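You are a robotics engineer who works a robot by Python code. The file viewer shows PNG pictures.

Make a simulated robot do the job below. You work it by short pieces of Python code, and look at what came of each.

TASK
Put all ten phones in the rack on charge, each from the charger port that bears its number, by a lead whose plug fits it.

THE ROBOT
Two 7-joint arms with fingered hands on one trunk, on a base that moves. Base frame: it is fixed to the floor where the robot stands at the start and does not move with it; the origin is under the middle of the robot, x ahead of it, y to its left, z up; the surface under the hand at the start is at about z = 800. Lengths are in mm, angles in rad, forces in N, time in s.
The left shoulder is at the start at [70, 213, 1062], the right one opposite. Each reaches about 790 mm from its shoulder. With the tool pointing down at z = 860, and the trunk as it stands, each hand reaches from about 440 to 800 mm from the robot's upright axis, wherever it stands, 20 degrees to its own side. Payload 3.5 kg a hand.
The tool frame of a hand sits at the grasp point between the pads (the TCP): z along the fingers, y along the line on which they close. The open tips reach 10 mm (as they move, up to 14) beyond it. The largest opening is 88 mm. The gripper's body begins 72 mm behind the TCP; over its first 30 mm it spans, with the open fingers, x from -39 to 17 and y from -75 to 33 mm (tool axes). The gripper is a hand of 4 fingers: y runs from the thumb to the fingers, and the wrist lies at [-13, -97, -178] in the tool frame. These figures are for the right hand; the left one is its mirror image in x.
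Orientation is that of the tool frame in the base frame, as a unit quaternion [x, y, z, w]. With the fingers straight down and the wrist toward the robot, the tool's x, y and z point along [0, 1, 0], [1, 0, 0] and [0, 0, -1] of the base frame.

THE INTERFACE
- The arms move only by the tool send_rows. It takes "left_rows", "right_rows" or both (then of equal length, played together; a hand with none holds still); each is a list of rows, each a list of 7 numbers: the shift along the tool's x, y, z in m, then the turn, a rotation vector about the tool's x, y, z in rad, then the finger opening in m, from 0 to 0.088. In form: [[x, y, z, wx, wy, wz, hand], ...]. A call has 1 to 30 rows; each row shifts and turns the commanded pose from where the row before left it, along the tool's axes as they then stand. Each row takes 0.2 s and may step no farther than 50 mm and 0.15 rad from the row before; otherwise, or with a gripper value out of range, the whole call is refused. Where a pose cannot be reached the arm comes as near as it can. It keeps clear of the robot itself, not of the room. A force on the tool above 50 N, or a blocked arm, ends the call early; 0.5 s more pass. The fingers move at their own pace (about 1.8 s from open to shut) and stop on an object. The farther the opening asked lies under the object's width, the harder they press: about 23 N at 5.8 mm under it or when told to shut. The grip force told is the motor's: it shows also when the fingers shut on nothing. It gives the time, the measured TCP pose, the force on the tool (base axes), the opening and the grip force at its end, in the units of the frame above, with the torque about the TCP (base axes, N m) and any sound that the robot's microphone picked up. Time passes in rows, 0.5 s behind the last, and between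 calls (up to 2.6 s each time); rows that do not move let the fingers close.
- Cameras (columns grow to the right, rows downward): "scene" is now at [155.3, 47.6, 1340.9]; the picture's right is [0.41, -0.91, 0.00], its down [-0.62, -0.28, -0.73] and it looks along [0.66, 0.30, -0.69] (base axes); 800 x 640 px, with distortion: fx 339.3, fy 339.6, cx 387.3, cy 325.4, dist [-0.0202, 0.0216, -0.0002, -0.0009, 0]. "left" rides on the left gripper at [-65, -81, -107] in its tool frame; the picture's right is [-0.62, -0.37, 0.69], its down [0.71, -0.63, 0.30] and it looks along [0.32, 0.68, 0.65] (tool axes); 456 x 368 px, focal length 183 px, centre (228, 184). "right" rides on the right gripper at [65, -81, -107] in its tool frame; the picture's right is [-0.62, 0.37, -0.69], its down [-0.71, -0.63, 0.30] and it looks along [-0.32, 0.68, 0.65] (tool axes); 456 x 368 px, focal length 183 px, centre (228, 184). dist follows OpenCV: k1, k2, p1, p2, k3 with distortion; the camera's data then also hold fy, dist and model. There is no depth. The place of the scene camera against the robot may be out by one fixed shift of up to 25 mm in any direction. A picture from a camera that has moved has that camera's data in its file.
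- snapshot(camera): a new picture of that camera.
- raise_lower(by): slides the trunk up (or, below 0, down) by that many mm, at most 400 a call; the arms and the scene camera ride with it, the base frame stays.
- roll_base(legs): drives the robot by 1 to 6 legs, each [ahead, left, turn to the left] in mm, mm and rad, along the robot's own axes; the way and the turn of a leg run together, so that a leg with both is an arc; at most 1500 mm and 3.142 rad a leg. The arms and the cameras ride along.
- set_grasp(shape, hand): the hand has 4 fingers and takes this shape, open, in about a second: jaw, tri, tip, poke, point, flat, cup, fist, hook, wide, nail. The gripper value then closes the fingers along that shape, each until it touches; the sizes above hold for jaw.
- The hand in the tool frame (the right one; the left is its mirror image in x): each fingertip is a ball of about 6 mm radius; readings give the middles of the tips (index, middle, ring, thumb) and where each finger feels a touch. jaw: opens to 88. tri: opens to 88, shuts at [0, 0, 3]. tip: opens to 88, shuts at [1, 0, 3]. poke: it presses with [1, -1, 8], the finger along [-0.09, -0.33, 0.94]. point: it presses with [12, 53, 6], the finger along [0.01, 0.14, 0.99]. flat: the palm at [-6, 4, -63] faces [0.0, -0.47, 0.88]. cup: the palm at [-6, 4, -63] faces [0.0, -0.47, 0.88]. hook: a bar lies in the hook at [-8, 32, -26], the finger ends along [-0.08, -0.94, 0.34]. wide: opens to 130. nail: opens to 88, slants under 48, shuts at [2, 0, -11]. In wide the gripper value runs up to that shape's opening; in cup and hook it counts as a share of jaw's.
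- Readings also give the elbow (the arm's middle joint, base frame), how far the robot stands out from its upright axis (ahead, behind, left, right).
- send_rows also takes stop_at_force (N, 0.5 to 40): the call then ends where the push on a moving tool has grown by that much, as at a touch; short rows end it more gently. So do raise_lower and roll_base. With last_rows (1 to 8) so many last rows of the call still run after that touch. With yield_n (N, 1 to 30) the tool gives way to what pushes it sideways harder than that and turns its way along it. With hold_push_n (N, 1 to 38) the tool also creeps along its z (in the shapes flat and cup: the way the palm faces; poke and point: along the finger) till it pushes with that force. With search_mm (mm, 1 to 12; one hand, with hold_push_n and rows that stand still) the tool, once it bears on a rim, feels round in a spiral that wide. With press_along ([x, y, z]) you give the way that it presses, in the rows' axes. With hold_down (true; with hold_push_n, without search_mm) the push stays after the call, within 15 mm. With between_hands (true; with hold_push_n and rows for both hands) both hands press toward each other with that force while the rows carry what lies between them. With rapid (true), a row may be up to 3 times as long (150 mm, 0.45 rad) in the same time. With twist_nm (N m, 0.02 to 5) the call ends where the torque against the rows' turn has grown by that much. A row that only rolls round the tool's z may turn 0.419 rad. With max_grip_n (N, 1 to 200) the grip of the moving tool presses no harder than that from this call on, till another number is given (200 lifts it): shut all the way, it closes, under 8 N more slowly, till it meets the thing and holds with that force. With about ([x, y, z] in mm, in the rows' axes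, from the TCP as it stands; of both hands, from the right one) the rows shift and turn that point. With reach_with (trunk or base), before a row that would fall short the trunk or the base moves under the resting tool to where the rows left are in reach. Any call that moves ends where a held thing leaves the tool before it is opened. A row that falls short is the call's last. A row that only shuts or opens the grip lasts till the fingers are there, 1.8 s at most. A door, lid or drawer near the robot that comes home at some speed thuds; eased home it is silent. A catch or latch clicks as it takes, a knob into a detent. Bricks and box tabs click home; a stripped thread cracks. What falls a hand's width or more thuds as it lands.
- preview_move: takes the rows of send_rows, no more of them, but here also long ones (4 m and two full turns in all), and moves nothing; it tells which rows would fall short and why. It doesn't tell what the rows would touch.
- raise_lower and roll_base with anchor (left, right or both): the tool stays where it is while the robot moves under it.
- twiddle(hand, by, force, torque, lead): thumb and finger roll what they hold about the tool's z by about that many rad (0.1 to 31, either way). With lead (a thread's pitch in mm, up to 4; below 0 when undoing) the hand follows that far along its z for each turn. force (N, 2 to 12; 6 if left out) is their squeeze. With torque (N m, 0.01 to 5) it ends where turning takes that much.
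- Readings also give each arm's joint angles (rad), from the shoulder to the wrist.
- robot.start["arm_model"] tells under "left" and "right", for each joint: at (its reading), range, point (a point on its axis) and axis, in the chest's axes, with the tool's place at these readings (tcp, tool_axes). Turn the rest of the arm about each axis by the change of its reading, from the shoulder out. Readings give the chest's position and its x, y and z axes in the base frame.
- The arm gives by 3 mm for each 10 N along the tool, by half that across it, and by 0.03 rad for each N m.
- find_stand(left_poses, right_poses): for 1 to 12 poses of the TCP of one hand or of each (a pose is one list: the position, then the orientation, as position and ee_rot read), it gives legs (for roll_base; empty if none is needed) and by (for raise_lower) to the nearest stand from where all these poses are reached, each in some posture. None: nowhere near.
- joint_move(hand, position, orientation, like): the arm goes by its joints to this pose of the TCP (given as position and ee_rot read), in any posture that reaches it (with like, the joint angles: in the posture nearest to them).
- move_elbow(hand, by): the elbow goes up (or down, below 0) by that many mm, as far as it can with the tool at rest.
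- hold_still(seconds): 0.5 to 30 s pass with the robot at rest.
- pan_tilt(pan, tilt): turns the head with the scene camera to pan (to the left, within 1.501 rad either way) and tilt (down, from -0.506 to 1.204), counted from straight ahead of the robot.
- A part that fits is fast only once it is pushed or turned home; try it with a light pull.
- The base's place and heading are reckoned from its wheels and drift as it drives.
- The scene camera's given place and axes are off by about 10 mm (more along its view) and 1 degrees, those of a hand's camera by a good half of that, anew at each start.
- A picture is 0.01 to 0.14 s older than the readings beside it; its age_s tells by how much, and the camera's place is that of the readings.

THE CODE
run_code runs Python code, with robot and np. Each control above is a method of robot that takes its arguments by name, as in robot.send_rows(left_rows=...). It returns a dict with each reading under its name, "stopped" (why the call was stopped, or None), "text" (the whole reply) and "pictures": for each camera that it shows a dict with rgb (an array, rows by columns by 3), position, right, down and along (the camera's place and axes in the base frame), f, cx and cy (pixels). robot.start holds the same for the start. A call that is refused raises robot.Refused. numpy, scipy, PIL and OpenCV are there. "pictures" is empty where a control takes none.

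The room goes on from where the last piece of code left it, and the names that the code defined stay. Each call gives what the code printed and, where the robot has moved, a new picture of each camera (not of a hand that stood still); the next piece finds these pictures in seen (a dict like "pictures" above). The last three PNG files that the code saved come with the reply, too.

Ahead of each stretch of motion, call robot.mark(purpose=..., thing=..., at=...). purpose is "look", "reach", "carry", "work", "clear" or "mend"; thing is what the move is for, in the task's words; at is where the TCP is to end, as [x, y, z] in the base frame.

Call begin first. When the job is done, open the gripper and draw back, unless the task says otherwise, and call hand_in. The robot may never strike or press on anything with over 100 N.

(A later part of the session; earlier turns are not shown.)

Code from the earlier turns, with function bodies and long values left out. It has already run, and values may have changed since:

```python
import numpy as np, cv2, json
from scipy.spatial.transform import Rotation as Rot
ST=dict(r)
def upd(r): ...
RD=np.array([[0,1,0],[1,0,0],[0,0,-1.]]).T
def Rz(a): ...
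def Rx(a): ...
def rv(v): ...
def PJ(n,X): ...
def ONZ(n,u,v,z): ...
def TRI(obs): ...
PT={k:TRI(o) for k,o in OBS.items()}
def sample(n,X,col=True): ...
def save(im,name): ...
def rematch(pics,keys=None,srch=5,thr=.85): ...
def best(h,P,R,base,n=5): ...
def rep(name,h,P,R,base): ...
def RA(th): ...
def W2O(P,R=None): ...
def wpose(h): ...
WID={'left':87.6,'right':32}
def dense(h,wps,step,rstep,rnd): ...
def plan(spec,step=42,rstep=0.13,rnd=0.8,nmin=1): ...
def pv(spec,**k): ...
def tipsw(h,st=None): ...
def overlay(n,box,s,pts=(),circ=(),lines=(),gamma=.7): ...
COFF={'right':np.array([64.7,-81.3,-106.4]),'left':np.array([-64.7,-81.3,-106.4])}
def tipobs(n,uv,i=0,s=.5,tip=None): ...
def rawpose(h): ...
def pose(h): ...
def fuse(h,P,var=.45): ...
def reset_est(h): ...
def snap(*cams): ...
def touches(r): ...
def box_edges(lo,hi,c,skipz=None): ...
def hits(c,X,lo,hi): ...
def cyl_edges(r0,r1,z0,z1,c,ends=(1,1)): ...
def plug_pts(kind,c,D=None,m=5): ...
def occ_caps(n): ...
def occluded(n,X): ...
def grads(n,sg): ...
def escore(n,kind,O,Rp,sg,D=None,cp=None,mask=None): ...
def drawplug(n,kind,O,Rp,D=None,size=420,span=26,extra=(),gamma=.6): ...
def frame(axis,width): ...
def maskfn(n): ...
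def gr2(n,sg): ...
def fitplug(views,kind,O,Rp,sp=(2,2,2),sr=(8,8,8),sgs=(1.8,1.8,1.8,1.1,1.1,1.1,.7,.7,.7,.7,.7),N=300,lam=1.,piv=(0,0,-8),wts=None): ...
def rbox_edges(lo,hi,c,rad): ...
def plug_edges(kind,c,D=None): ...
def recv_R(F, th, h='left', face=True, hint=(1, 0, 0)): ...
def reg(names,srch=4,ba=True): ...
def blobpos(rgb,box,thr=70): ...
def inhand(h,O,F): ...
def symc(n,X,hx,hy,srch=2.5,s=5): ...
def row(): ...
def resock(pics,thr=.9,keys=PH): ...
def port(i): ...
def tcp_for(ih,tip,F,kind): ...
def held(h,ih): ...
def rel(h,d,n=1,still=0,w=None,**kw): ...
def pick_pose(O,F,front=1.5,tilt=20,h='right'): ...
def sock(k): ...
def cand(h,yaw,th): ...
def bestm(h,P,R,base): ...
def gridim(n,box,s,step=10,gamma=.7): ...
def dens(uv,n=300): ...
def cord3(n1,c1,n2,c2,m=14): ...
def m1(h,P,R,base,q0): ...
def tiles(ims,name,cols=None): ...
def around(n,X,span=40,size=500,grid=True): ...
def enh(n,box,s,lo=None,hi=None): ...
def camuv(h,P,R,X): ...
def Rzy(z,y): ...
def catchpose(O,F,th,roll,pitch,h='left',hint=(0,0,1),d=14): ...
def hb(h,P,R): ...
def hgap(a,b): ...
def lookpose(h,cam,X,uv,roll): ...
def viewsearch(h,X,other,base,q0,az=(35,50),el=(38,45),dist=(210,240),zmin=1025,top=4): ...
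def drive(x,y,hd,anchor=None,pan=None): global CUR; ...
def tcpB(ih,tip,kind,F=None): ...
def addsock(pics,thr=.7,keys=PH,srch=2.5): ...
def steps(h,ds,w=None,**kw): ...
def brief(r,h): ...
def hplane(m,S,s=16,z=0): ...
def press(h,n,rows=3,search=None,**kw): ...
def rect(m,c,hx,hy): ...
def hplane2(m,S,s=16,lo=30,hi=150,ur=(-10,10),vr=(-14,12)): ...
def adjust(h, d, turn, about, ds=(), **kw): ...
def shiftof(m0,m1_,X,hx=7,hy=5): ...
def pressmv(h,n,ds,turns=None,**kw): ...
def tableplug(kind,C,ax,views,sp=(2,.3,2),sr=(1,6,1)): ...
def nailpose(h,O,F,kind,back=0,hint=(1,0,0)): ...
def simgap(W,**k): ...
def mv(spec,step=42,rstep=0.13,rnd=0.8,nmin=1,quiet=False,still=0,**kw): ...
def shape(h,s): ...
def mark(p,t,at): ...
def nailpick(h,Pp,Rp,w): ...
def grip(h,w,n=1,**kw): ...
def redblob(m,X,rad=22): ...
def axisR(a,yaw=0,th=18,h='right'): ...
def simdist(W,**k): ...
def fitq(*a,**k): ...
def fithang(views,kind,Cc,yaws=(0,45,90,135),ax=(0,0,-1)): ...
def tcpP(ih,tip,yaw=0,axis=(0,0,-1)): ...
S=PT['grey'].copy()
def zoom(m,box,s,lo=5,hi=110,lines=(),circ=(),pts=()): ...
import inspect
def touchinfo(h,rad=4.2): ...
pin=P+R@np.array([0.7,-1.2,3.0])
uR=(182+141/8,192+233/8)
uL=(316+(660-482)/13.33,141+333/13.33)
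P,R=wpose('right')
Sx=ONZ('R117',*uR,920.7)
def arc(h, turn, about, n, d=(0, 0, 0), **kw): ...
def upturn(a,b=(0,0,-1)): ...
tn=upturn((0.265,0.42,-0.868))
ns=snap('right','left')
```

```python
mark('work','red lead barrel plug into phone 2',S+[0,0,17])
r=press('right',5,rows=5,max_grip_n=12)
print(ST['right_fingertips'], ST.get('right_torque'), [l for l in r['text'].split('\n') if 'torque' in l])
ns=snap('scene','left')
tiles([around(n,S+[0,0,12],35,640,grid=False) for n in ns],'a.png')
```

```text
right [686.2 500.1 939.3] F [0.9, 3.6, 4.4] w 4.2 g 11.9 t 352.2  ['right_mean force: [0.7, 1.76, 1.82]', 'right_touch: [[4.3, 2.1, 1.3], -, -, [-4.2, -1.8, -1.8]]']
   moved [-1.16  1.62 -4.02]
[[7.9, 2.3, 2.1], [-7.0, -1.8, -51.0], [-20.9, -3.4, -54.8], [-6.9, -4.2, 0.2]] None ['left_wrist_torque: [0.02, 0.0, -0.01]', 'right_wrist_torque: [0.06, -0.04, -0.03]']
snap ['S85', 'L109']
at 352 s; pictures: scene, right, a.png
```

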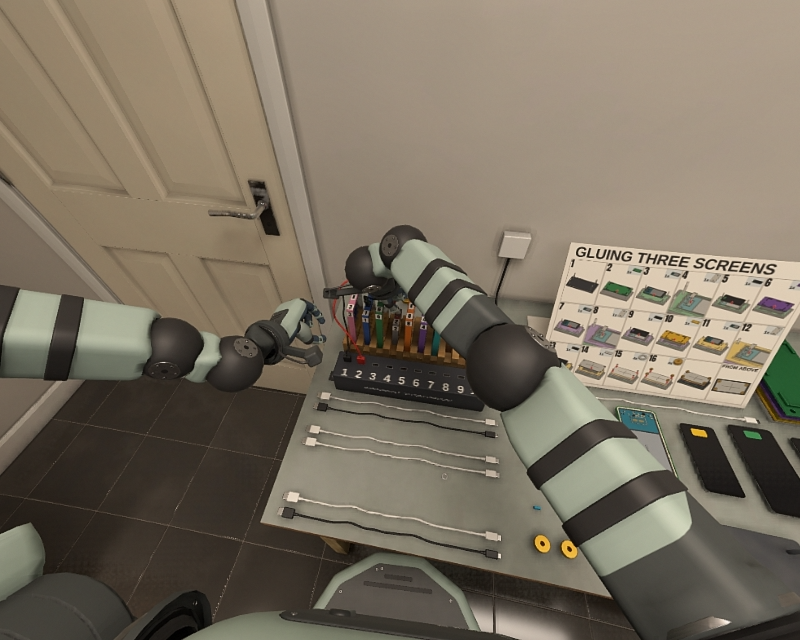

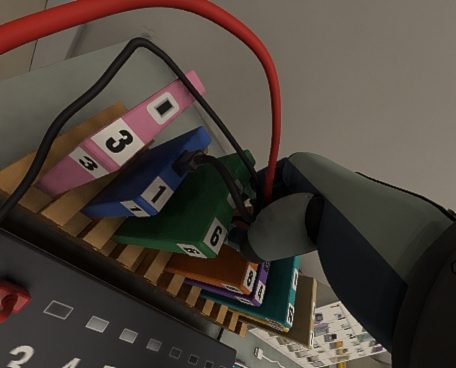

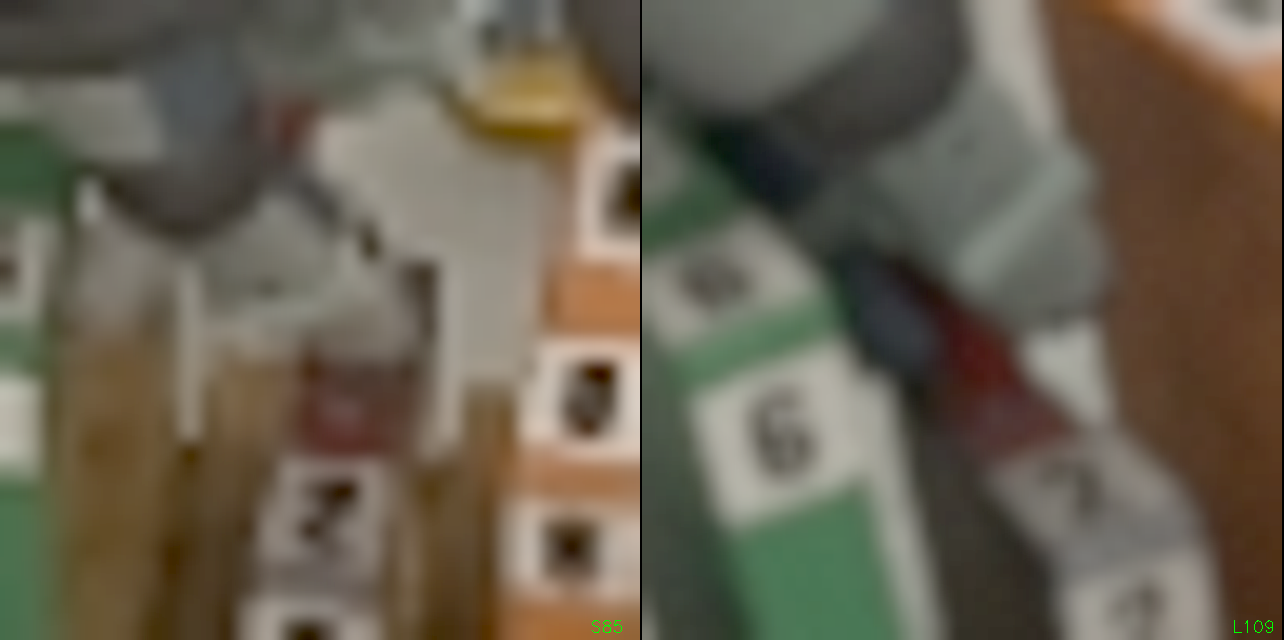

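```python
mark('mend','red lead barrel plug',wpose('right')[0]+[0,-1,1])
r=steps('right',[(0,0.5,0.8),(0,0,0),(0,0,0)],w=9,max_grip_n=4)
print(ST['right_fingertips'])
ns=snap('scene','left','right')
tiles([around(n,S+[0,0,12],35,640,grid=False) for n in ns],'a.png')
```

```text
right [687.1 497.3 938.4] F [0.9, -0.6, -0.1] w 9.5 g 0.2 t 353.5  ['right_mean force: [0.07, -0.36, 0.07]']
   moved [ 0.89 -2.8  -0.9 ]
[[0.7, 11.1, 3.3], [-6.7, -2.6, -39.5], [-21.0, -5.7, -47.1], [-0.3, -11.9, 2.6]]
snap ['S86', 'L110', 'R119']
at 354 s; pictures: scene, right, a.png
```

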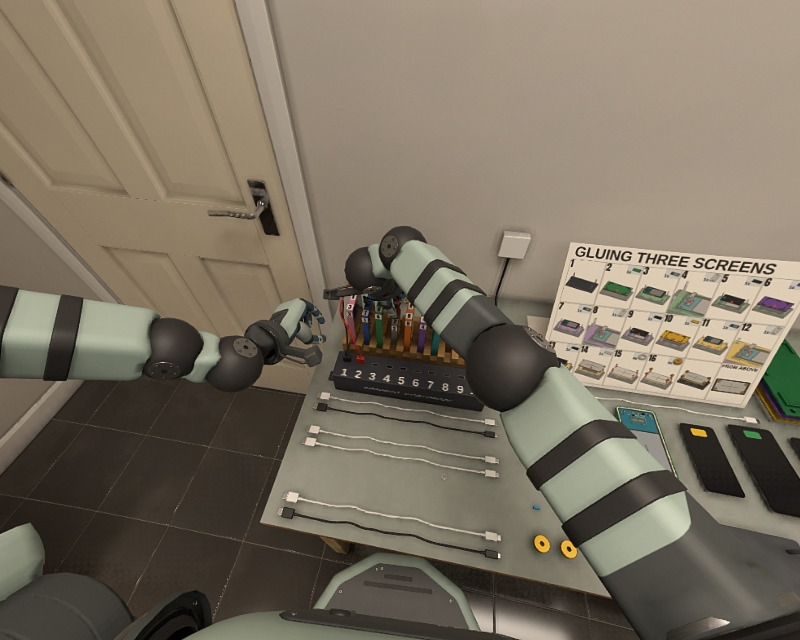

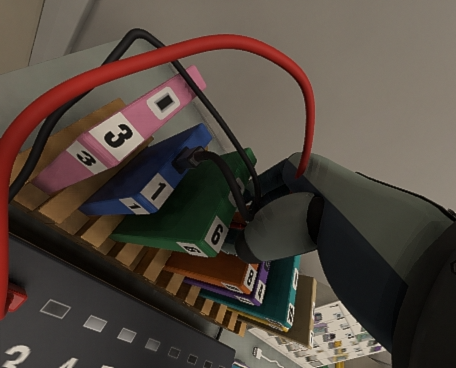

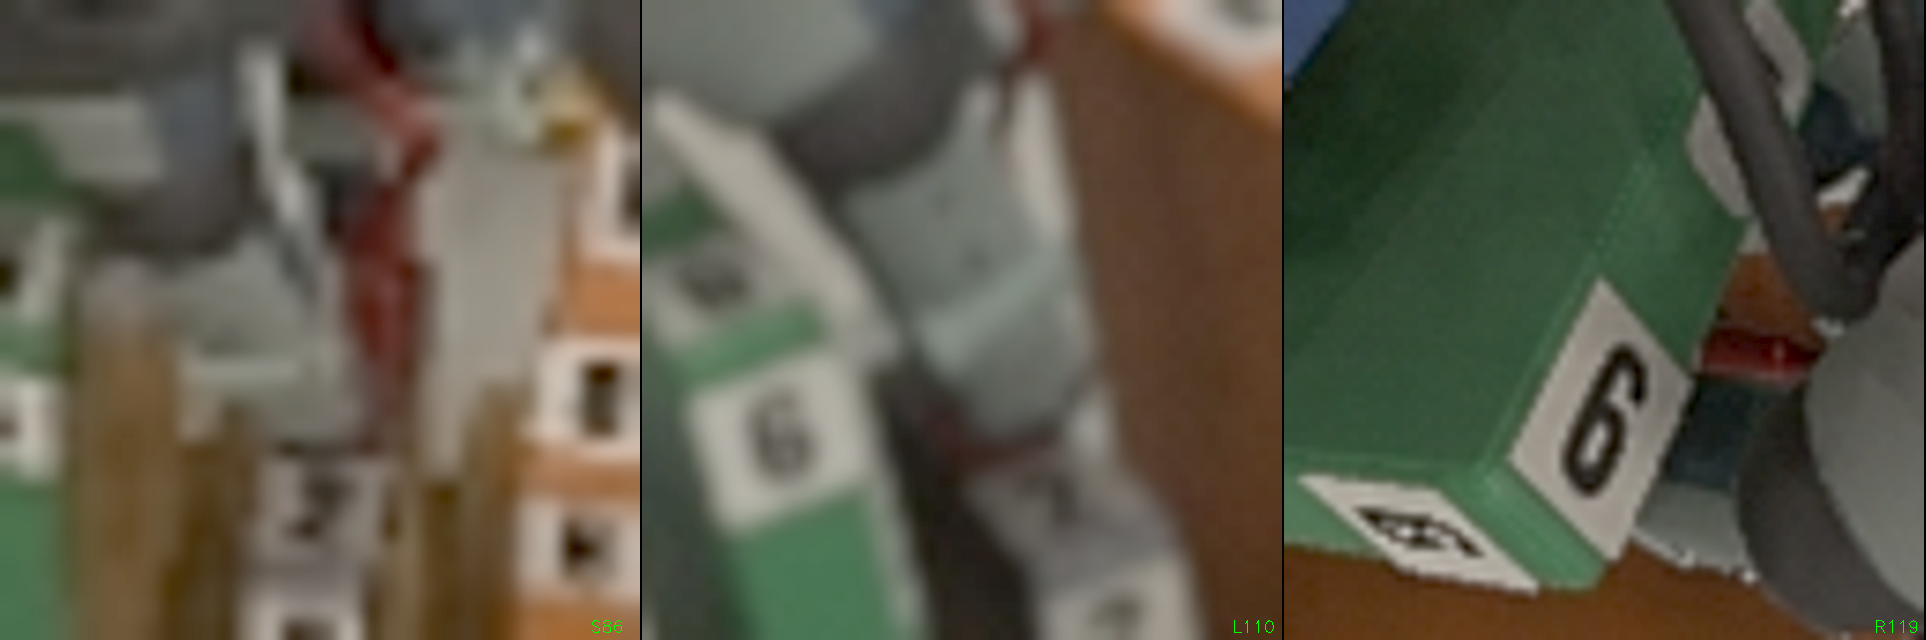

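```python
P,R=wpose('right');print(P,R[:,2],tipsw('right'))
tiles([around(n,S+[0,0,20],45,640,grid=True) for n in ns],'a.png')
tiles([overlay('S86',(370,290,420,340),16,circ=[(PT[k],3) for k in ['pink','blue','green','grey','orange','purple']]+[(x,6) for x in tipsw('right')[[0,3]]],gamma=.55),overlay('R119',(200,170,290,260),9,circ=[(PT[k],3) for k in ['green','grey']]+[(x,6) for x in tipsw('right')[[0,3]]],gamma=.5)],'b.png')
```

```text
[687.43 497.88 938.03] [-0.06 -0.21 -0.98] [[698.32 497.22 934.09]
 [686.99 499.71 978.13]
 [683.69 487.52 988.73]
 [675.39 497.76 936.16]]
at 354 s; pictures: a.png, b.png
```

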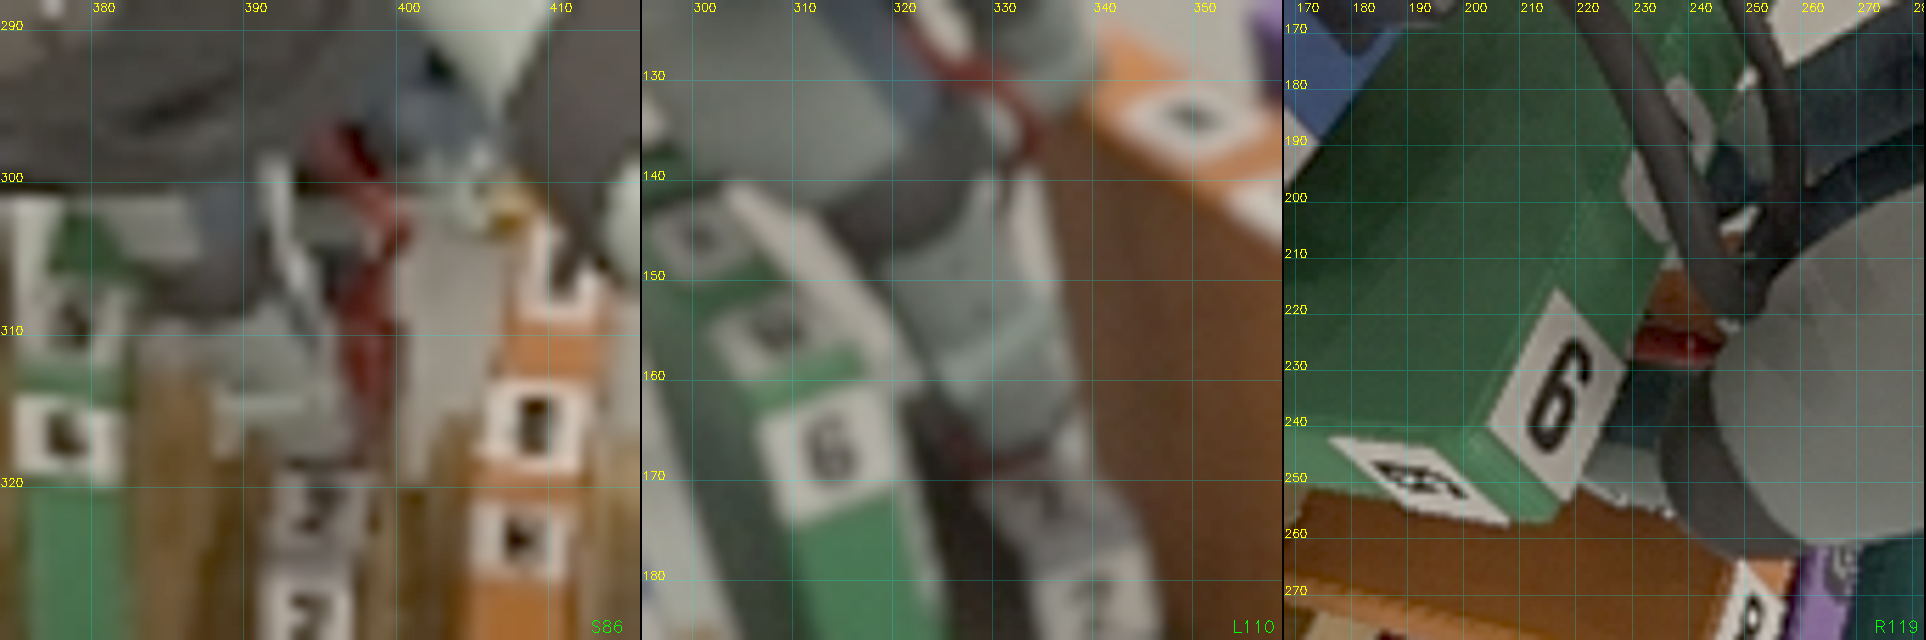

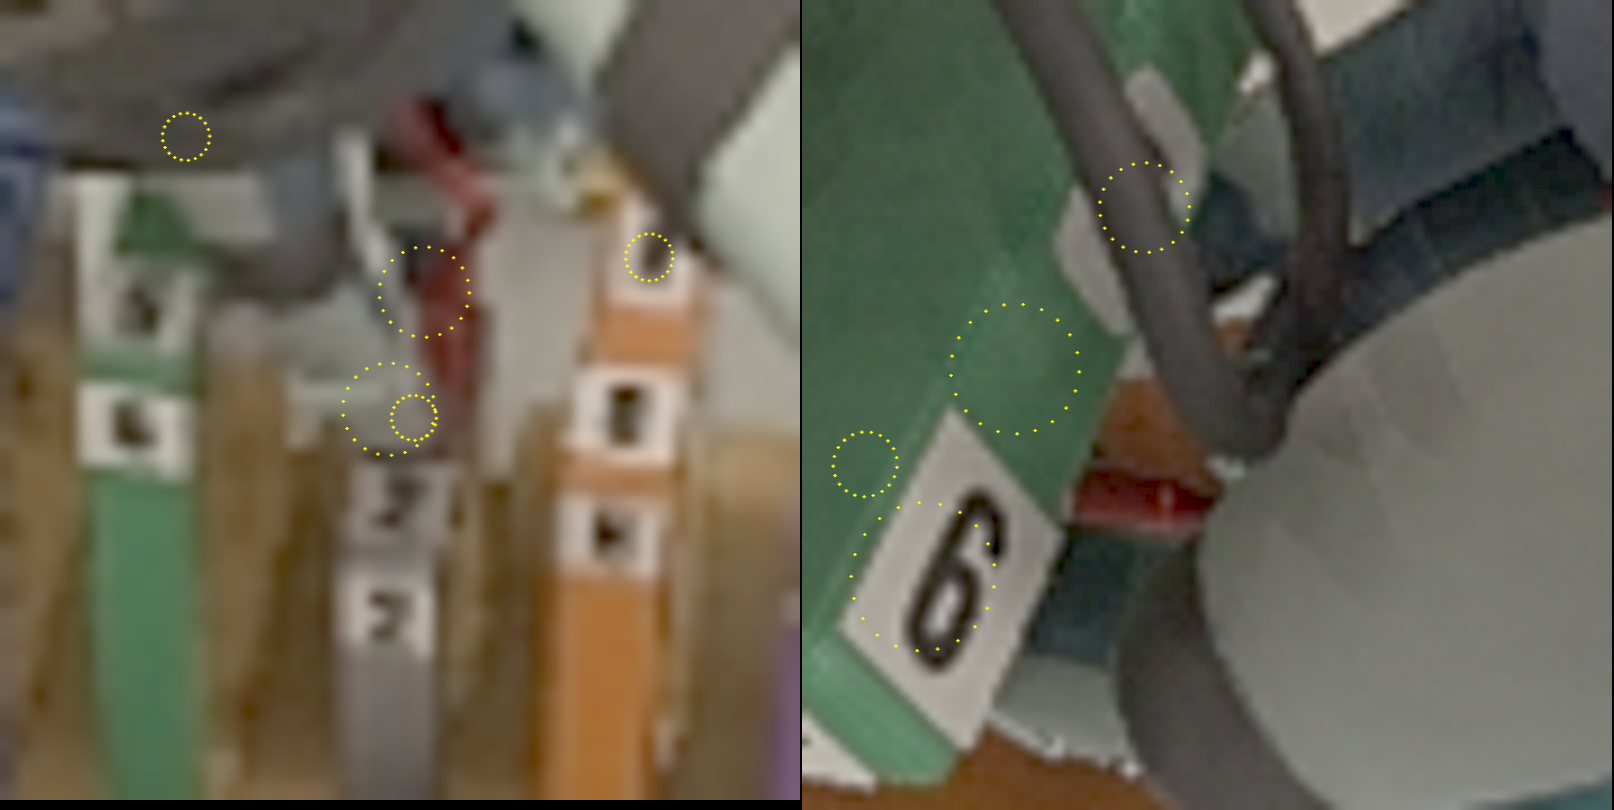

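```python
Rg=Rz(15)@Rx(8)@RD
print(Rg[:,2],Rg[:,1])
Pg=np.array([687,491.0,938.0])-Rg@np.array([0.7,-1,3.0])
print(Pg)
pv({'right':[(Pg,Rg,20)]},step=3,rstep=0.07)
```

```text
[-0.04  0.13 -0.99] [0.97 0.26 0.  ]
[688.25 490.19 940.87]
8 rows: ['every row is in reach']
at 354 s; pictures: scene
```

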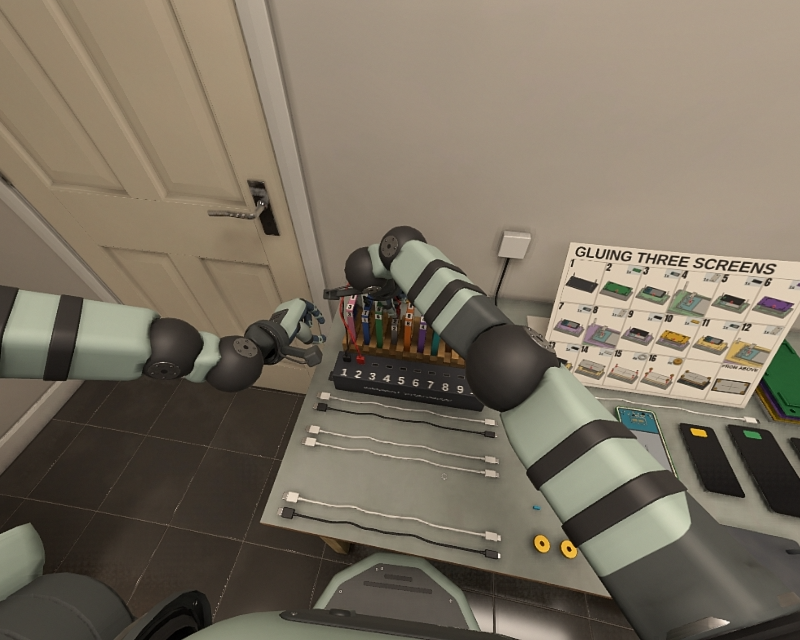

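```python
Rg=Rz(8)@Rx(8)@RD
Pg=np.array([687,491.5,938.0])-Rg@np.array([0.7,-1,3.0])
P,R=wpose('right')
mark('mend','red lead barrel plug',Pg)
r=mv({'right':[(P+[0,-1,1],R,18,1),(Pg,Rg,18)]},step=3,rstep=0.08,stop_at_force=3)
ns=snap('scene','left','right')
tiles([around(n,S+[0,0,14],35,640,grid=True) for n in ns],'a.png')
```

```text
right [685.1 488.8 942.3] F [-0.2, 1.2, -0.7] w 17.6 g 0.1 t 355.7  []
   err [-3.  -1.8  1.4] [-0.2 -0.1 -0.3] q [1.2, 0.1, 2.1, 1.1, 1.1, 0.9, -1.1]
snap ['S87', 'L111', 'R120']
at 356 s; pictures: scene, right, a.png
```

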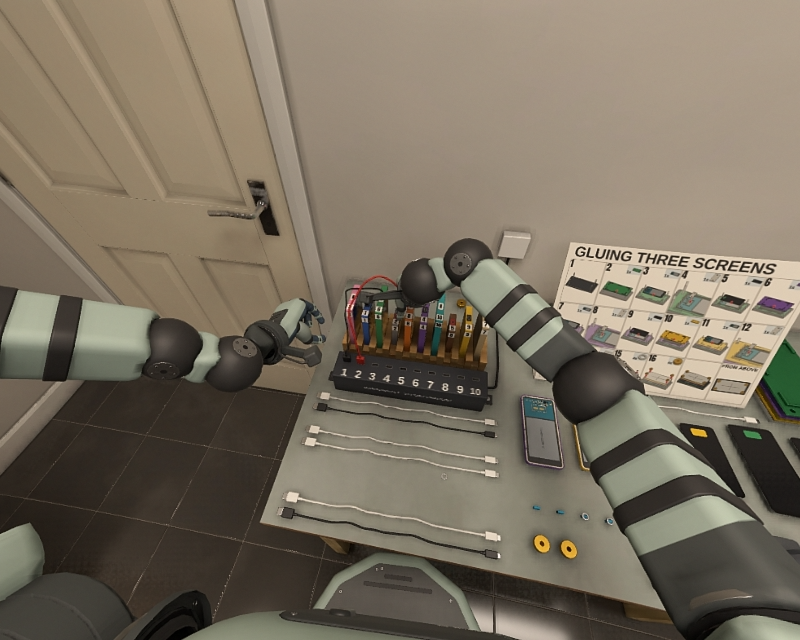

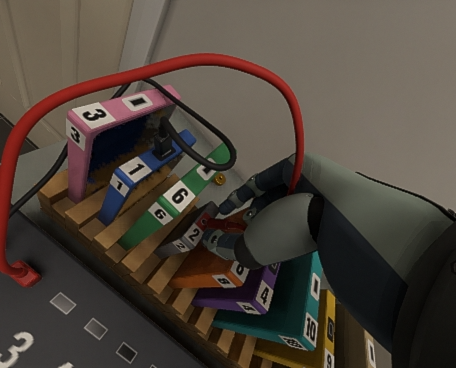

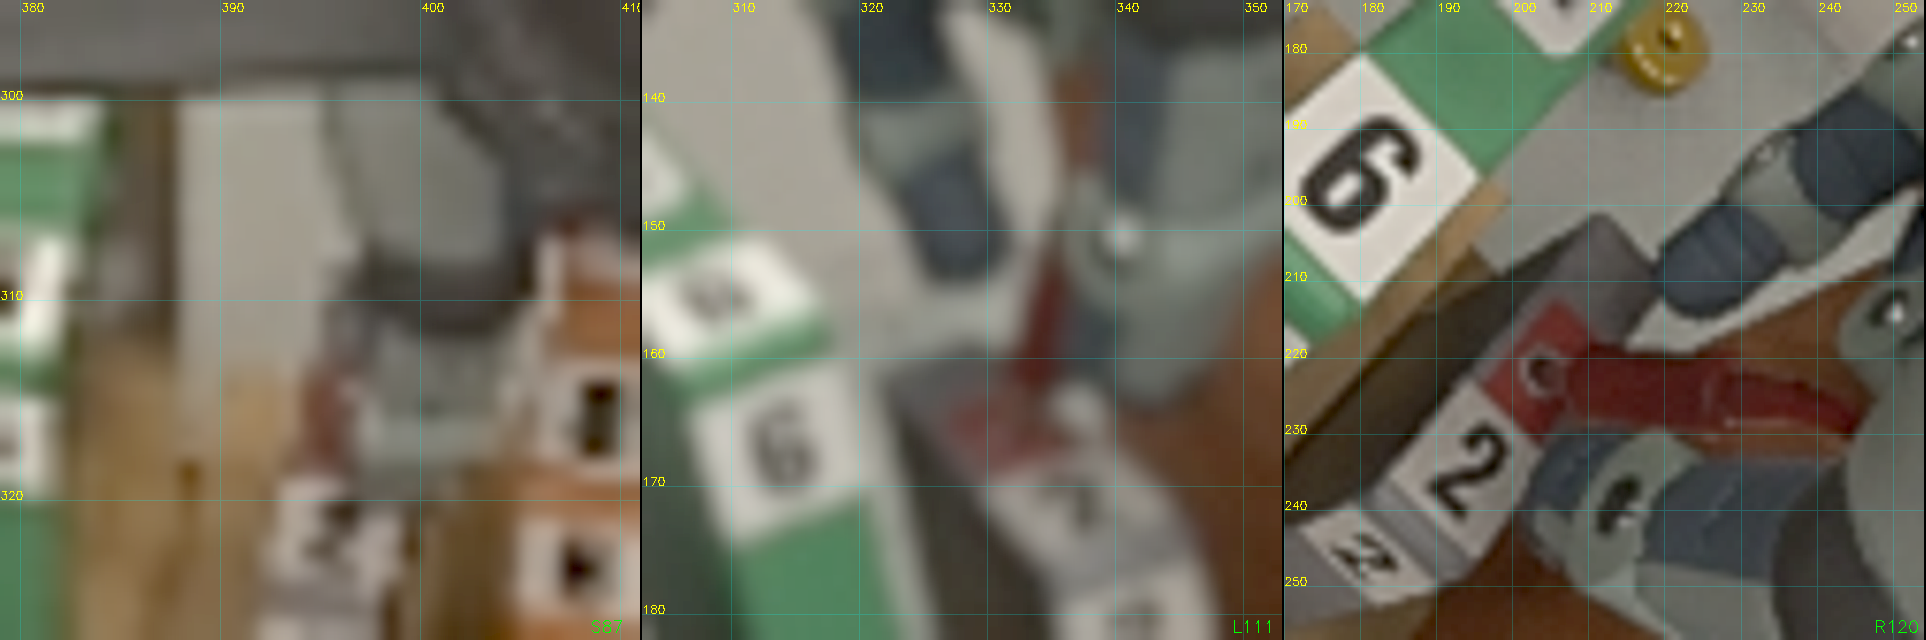

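```python
P,R=wpose('right')
uR=(204,222);uL=(330.5,165.5)
print(ONZ('R120',*uR,920.7),ONZ('L111',*uL,920.7))
Sx=ONZ('R120',*uR,920.7)
a0=np.array([0.2,0.42,-0.88]);a0/=np.linalg.norm(a0)
F0=frame(a0,[1,0,0]);print(F0[:,2])
for a0 in ([0.2,0.42,-0.88],[0.1,0.3,-0.95]):
    a0=np.array(a0)/np.linalg.norm(a0);F0=frame(a0,[1,0,0])
    O,F,sc=fitq(['R120','L111'],'P',Sx-6*a0,F0,sp=(1.5,1.5,1.5),sr=(6,6,1)); print(O,F[:,2],sc)
    ih=inhand('right',O,F)
    print([(ih[0]-d*ih[1][:,2]).round(1).tolist() for d in (12,14,16)])
print(ST['right_fingertips'])
tiles([drawplug(n,'P',O,F,size=480,extra=[(Sx,2)]) for n in ['R120','L111']],'a.png')
```

```text
[686.67 495.27 920.7 ] [688.33 496.08 920.7 ]
[ 0.2   0.42 -0.88]
[686.74 491.51 926.48] [ 0.16  0.37 -0.91] 36.1
in hand right [-0.71  1.53 15.82] axis [0.22 0.21 0.95] width [-0.18  0.97 -0.17]
[[-3.3, -0.9, 4.4], [-3.7, -1.4, 2.5], [-4.2, -1.8, 0.6]]
[686.76 491.45 926.48] [ 0.15  0.36 -0.92] 35.8
in hand right [-0.77  1.54 15.81] axis [0.2  0.19 0.96] width [-0.16  0.97 -0.16]
[[-3.2, -0.8, 4.3], [-3.6, -1.2, 2.4], [-4.0, -1.5, 0.4]]
[[1.4, 13.6, 3.0], [-6.7, -2.6, -39.5], [-21.0, -5.7, -47.1], [-0.6, -15.9, 4.1]]
at 356 s; pictures: a.png
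```

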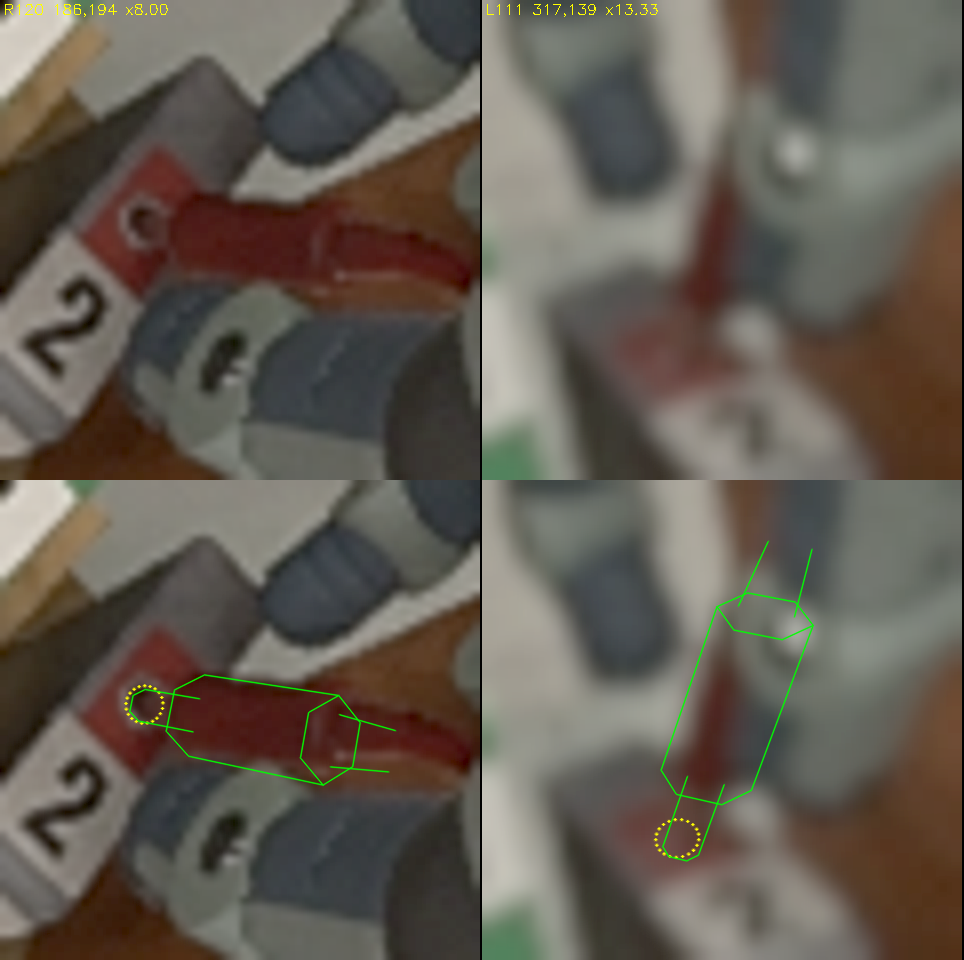

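```python
P,R=wpose('right')
pin=P+R@(ih[0]-15*ih[1][:,2]+[1.0,-1.3,0])
Rg=Rzy(np.array([0.15,0.17,-0.974]),[1,0.0,0]) 
print(Rg.round(2),pin)
Pg=pin-Rg@np.array([0.7,-1.2,3.0]);print(Pg,P)
mark('mend','red lead barrel plug',Pg)
r=mv({'right':[(Pg,Rg,16)]},step=2,rstep=0.07,stop_at_force=3)
r=grip('right',0,1,max_grip_n=3)
```

```text
[[ 0.    0.99  0.15]
 [ 0.99 -0.03  0.17]
 [ 0.17  0.15 -0.97]] [683.13 486.91 940.46]
[683.87 485.68 943.44] [685.41 489.81 942.24]
right [684.  485.7 943.1] F [-0.5, -0.3, 0.4] w 17.1 g 0.2 t 357.8  []
   err [ 0.3 -0.  -0.8] [0.  0.3 0.1] q [1.1, 0.1, 2.1, 1.3, 1.0, 1.1, -1.0]
right [684.  485.7 943.1] F [-0.3, -0.5, -1.4] w 3.6 g 2.7 t 358.9  ['right_mean force: [-0.09, 0.03, 0.04]', 'right_touch: [[-0.8, 3.1, 3.8], -, -, [-0.5, -6.1, 3.7]]']
   tips [[1.4, 7.1, 4.2], [-6.6, -3.3, -41.3], [-20.2, -6.2, -48.4], [-0.3, -9.6, 2.7]]
at 359 s; pictures: scene, right
```

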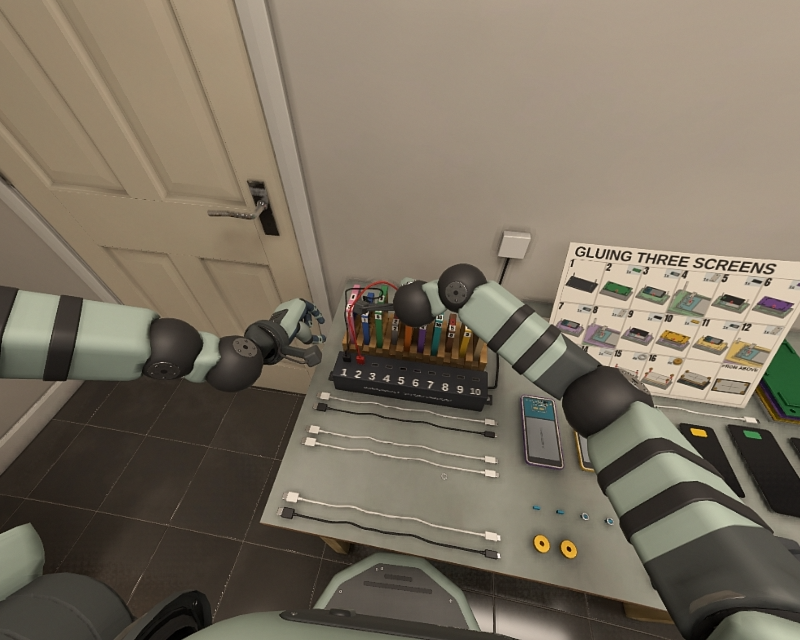

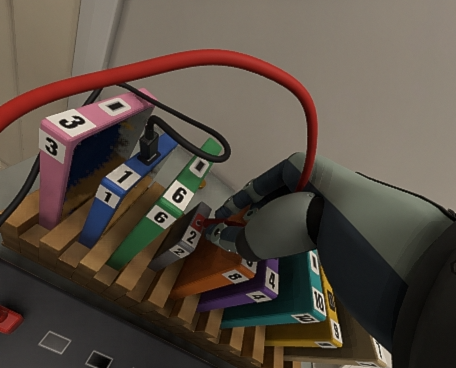

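```python
ns=snap('right','left')
print(ST['right_fingertips'],ST['right_touch'])
P,R=wpose('right')
O,F,sc=fitq(ns,'P',O,F,sp=(1.5,1.5,1.5),sr=(6,6,1)); print(O,F[:,2],sc)
ih=inhand('right',O,F)
print([(ih[0]-d*ih[1][:,2]).round(1).tolist() for d in (12,14,16)])
tiles([overlay(n,(180,190,260,260),8,gamma=.55) for n in ['R116','R117',ns[0]]],'b.png')
tiles([drawplug(n,'P',O,F,size=400,extra=[(Sx,2)]) for n in ns],'a.png')
```

```text
snap ['R121', 'L112']
[[1.4, 7.1, 4.2], [-6.6, -3.3, -41.3], [-20.2, -6.2, -48.4], [-0.3, -9.6, 2.7]] [[-0.8, 3.1, 3.8], None, None, [-0.5, -6.1, 3.7]]
[686.36 490.31 926.21] [ 0.14  0.39 -0.91] 38.4
in hand right [ 1.45 -0.67 17.53] axis [ 0.22 -0.    0.97] width [-0.02  1.    0.01]
[[-1.2, -0.6, 5.8], [-1.7, -0.6, 3.9], [-2.1, -0.6, 1.9]]
at 359 s; pictures: b.png, a.png
```

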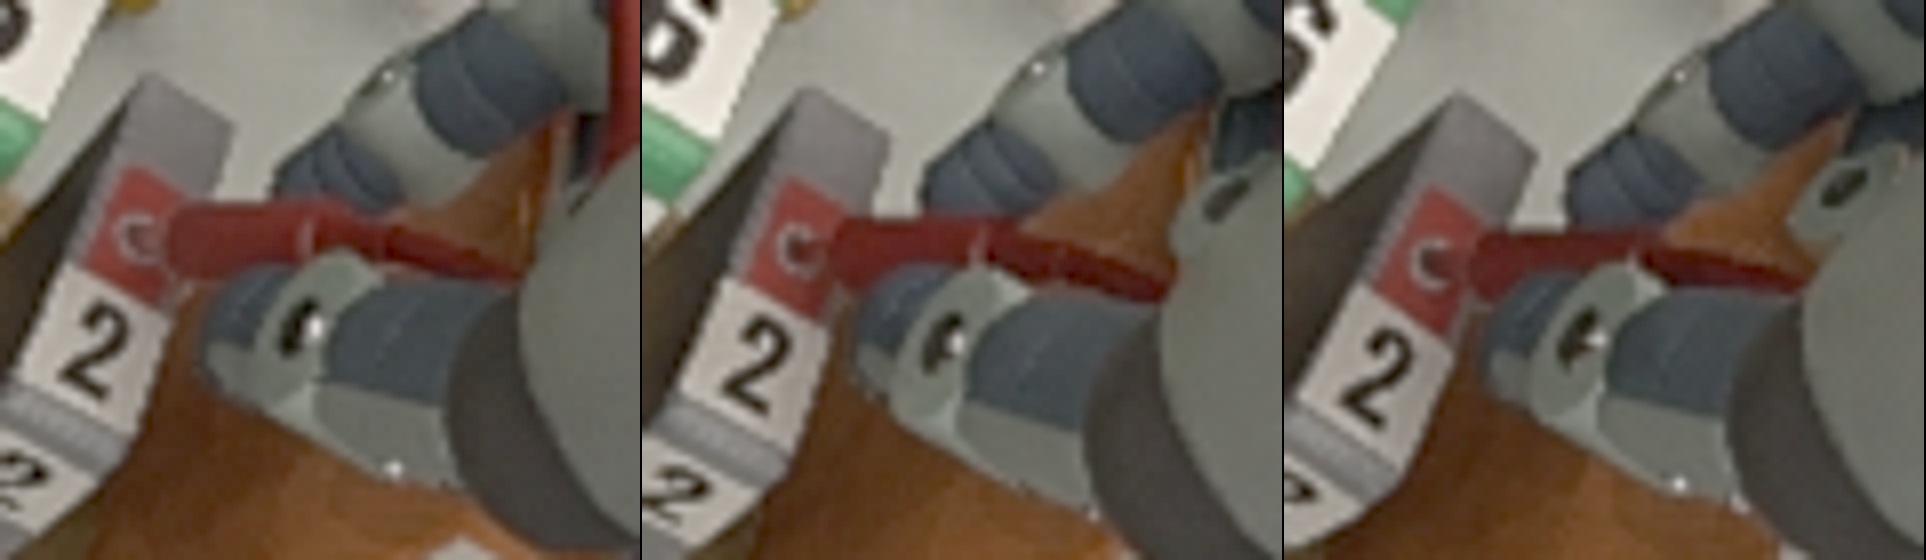

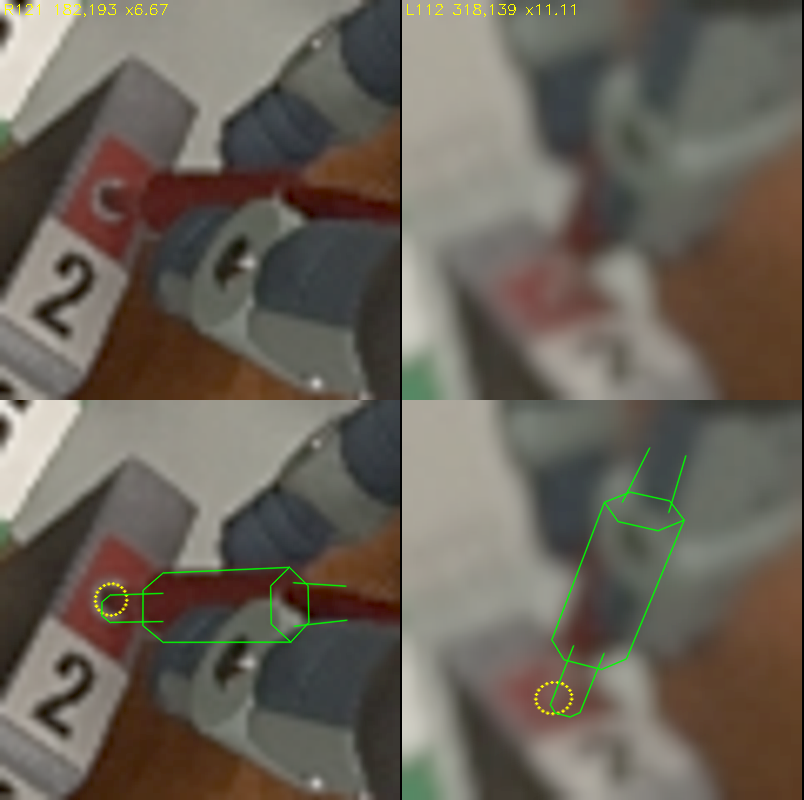

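```python
P,R=wpose('right')
r=grip('right',10,1)
d=R@np.array([-2.3,0,-0.5])
r=steps('right',[d],stop_at_force=3)
r=grip('right',0,1,max_grip_n=6)
ns=snap('right','left')
tiles([overlay(n,(180,190,260,260),8,gamma=.55) for n in ['R117','R121',ns[0]]],'b.png')
```

```text
right [684.4 485.9 943.1] F [0.5, 1.2, -0.5] w 9.0 g 0.1 t 359.8  ['right_mean force: [-0.25, 0.2, 0.4]']
   tips [[0.2, 11.8, 2.8], [-7.5, -3.0, -40.3], [-20.6, -6.1, -46.2], [0.0, -11.3, 3.5]]
right [685.8 482.8 943.1] F [-1.0, 0.5, 0.9] w 9.0 g 0.1 t 360.4  []
   moved [ 1.31 -3.1  -0.03]
right [685.8 482.8 943.1] F [0.1, 0.2, -0.7] w 0.1 g 6.1 t 361.6  ['right_mean force: [-0.17, 0.41, 0.21]', 'right_touch: [[1.9, 4.3, 3.4], -, -, [1.2, -4.2, 3.0]]']
   tips [[1.0, 8.4, 3.9], [-6.6, -2.9, -43.8], [-20.4, -5.0, -48.8], [-0.5, -7.7, 3.2]]
snap ['R122', 'L113']
at 362 s; pictures: scene, right, b.png
```

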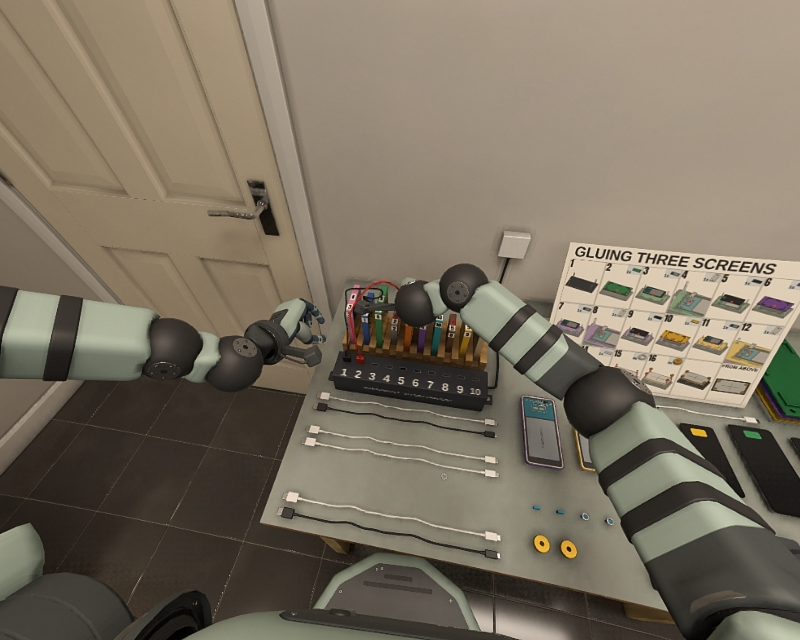

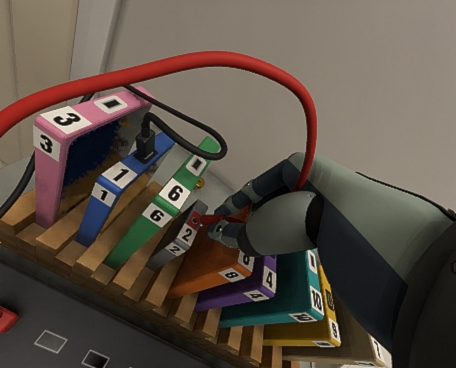

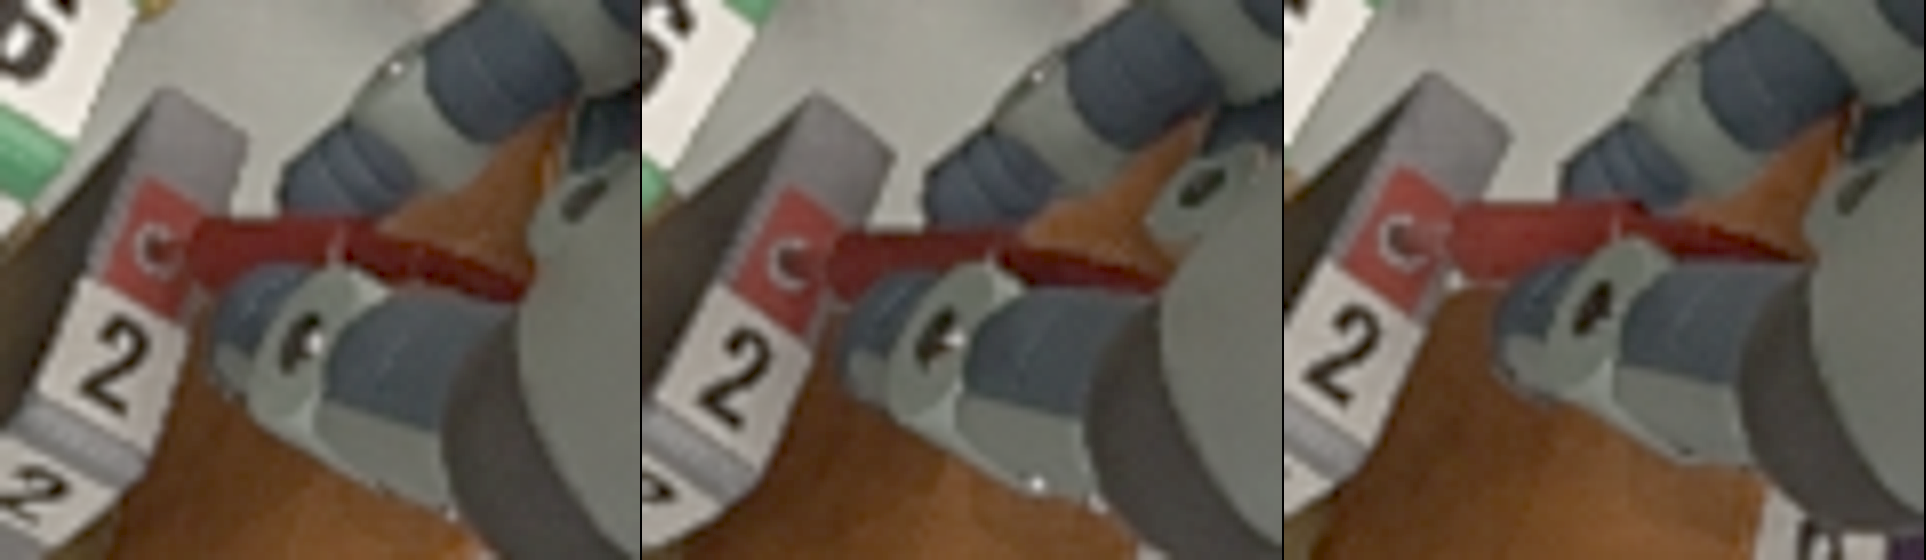

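```python
P,R=wpose('right')
Sx=ONZ('R122',194.9,220,920.7);pin=P+R@np.array([1.8,0,3.4]);a=(Sx-pin);Lp=np.linalg.norm(a);print(Sx,pin,a/Lp,Lp,R.T@a/Lp)
O,F,sc=fitq(ns,'P',O,F,sp=(1.5,1.5,1.5),sr=(6,6,1)); print(O,F[:,2],sc);ih=inhand('right',O,F)
Rf=Rz(12)@Rx(-6)@RD; 
Pf=Sx+[0,0,Lp-0.5]-Rf@np.array([1.8,0,3.4]);print(Pf,Rf[:,2],Rf@ih[1][:,2])
# camera line of sight past green
cam=Pf+Rf@COFF['right'];t=(521-Sx[1])/(cam[1]-Sx[1]);print('sight at green face',Sx+(cam-Sx)*t)
pv({'right':[(Pf,Rf,0)]},step=3,rstep=0.07)
```

```text
[688.58 496.84 920.7 ] [686.76 485.74 940.21] [ 0.08  0.49 -0.87] 22.522622064165155 [ 0.34 -0.06  0.94]
[688.21 491.46 927.28] [ 0.13  0.41 -0.9 ] 49.1
in hand right [ 5.2  -0.55 17.19] axis [ 0.25 -0.01  0.97] width [-0.02  1.    0.02]
[688.87 495.44 946.29] [ 0.02 -0.1  -0.99] [-0.04  0.14 -0.99]
sight at green face [647.27 521.   974.95]
7 rows: ['every row is in reach']
at 363 s; pictures: scene
```

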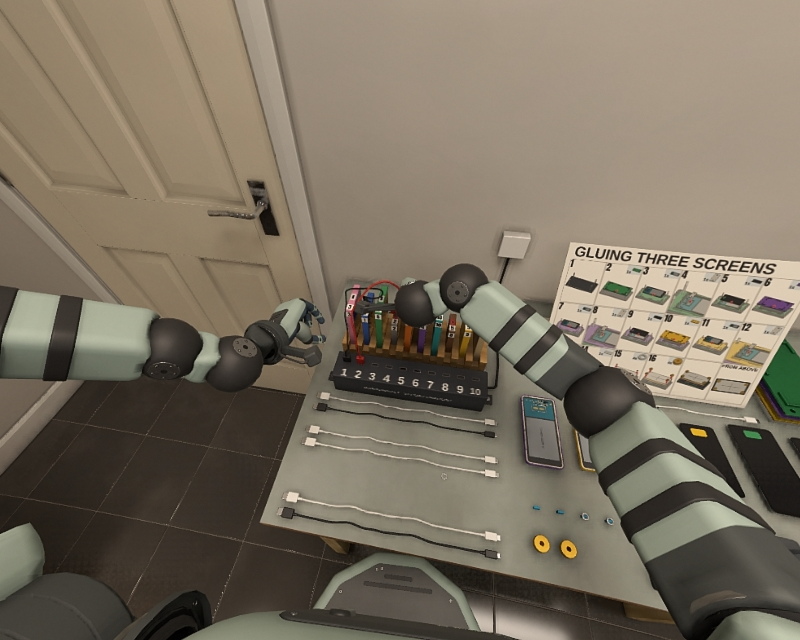

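```python
Pf=Sx+[0,0,Lp-1.5]-Rf@np.array([1.8,0,3.4])
mark('mend','red lead barrel plug',Pf)
r=mv({'right':[(Pf,Rf,0)]},step=3,rstep=0.07,stop_at_force=3,still=2)
print(ST['right_fingertips'])
ns=snap('right','left','scene')
tiles([overlay(ns[0],(180,190,260,260),8,gamma=.55),around(ns[1],S+[0,0,12],30,560),around(ns[2],S+[0,0,12],30,560)],'b.png')
```

```text
right [689.  495.1 945.6] F [0.0, -0.4, -0.7] w 0.1 g 3.2 t 365.4  ['right_mean force: [-0.14, -0.13, -0.19]']
   err [ 0.4 -1.   0.9] [-0.1 -0.3 -0.2] q [1.3, -0.1, 2.1, 0.9, 1.1, 1.0, -1.2]
[[1.6, 4.0, 3.9], [-7.4, -2.5, -45.2], [-21.0, -5.1, -51.6], [-0.3, -4.6, 2.0]]
snap ['R123', 'L114', 'S88']
at 365 s; pictures: scene, right, b.png
```

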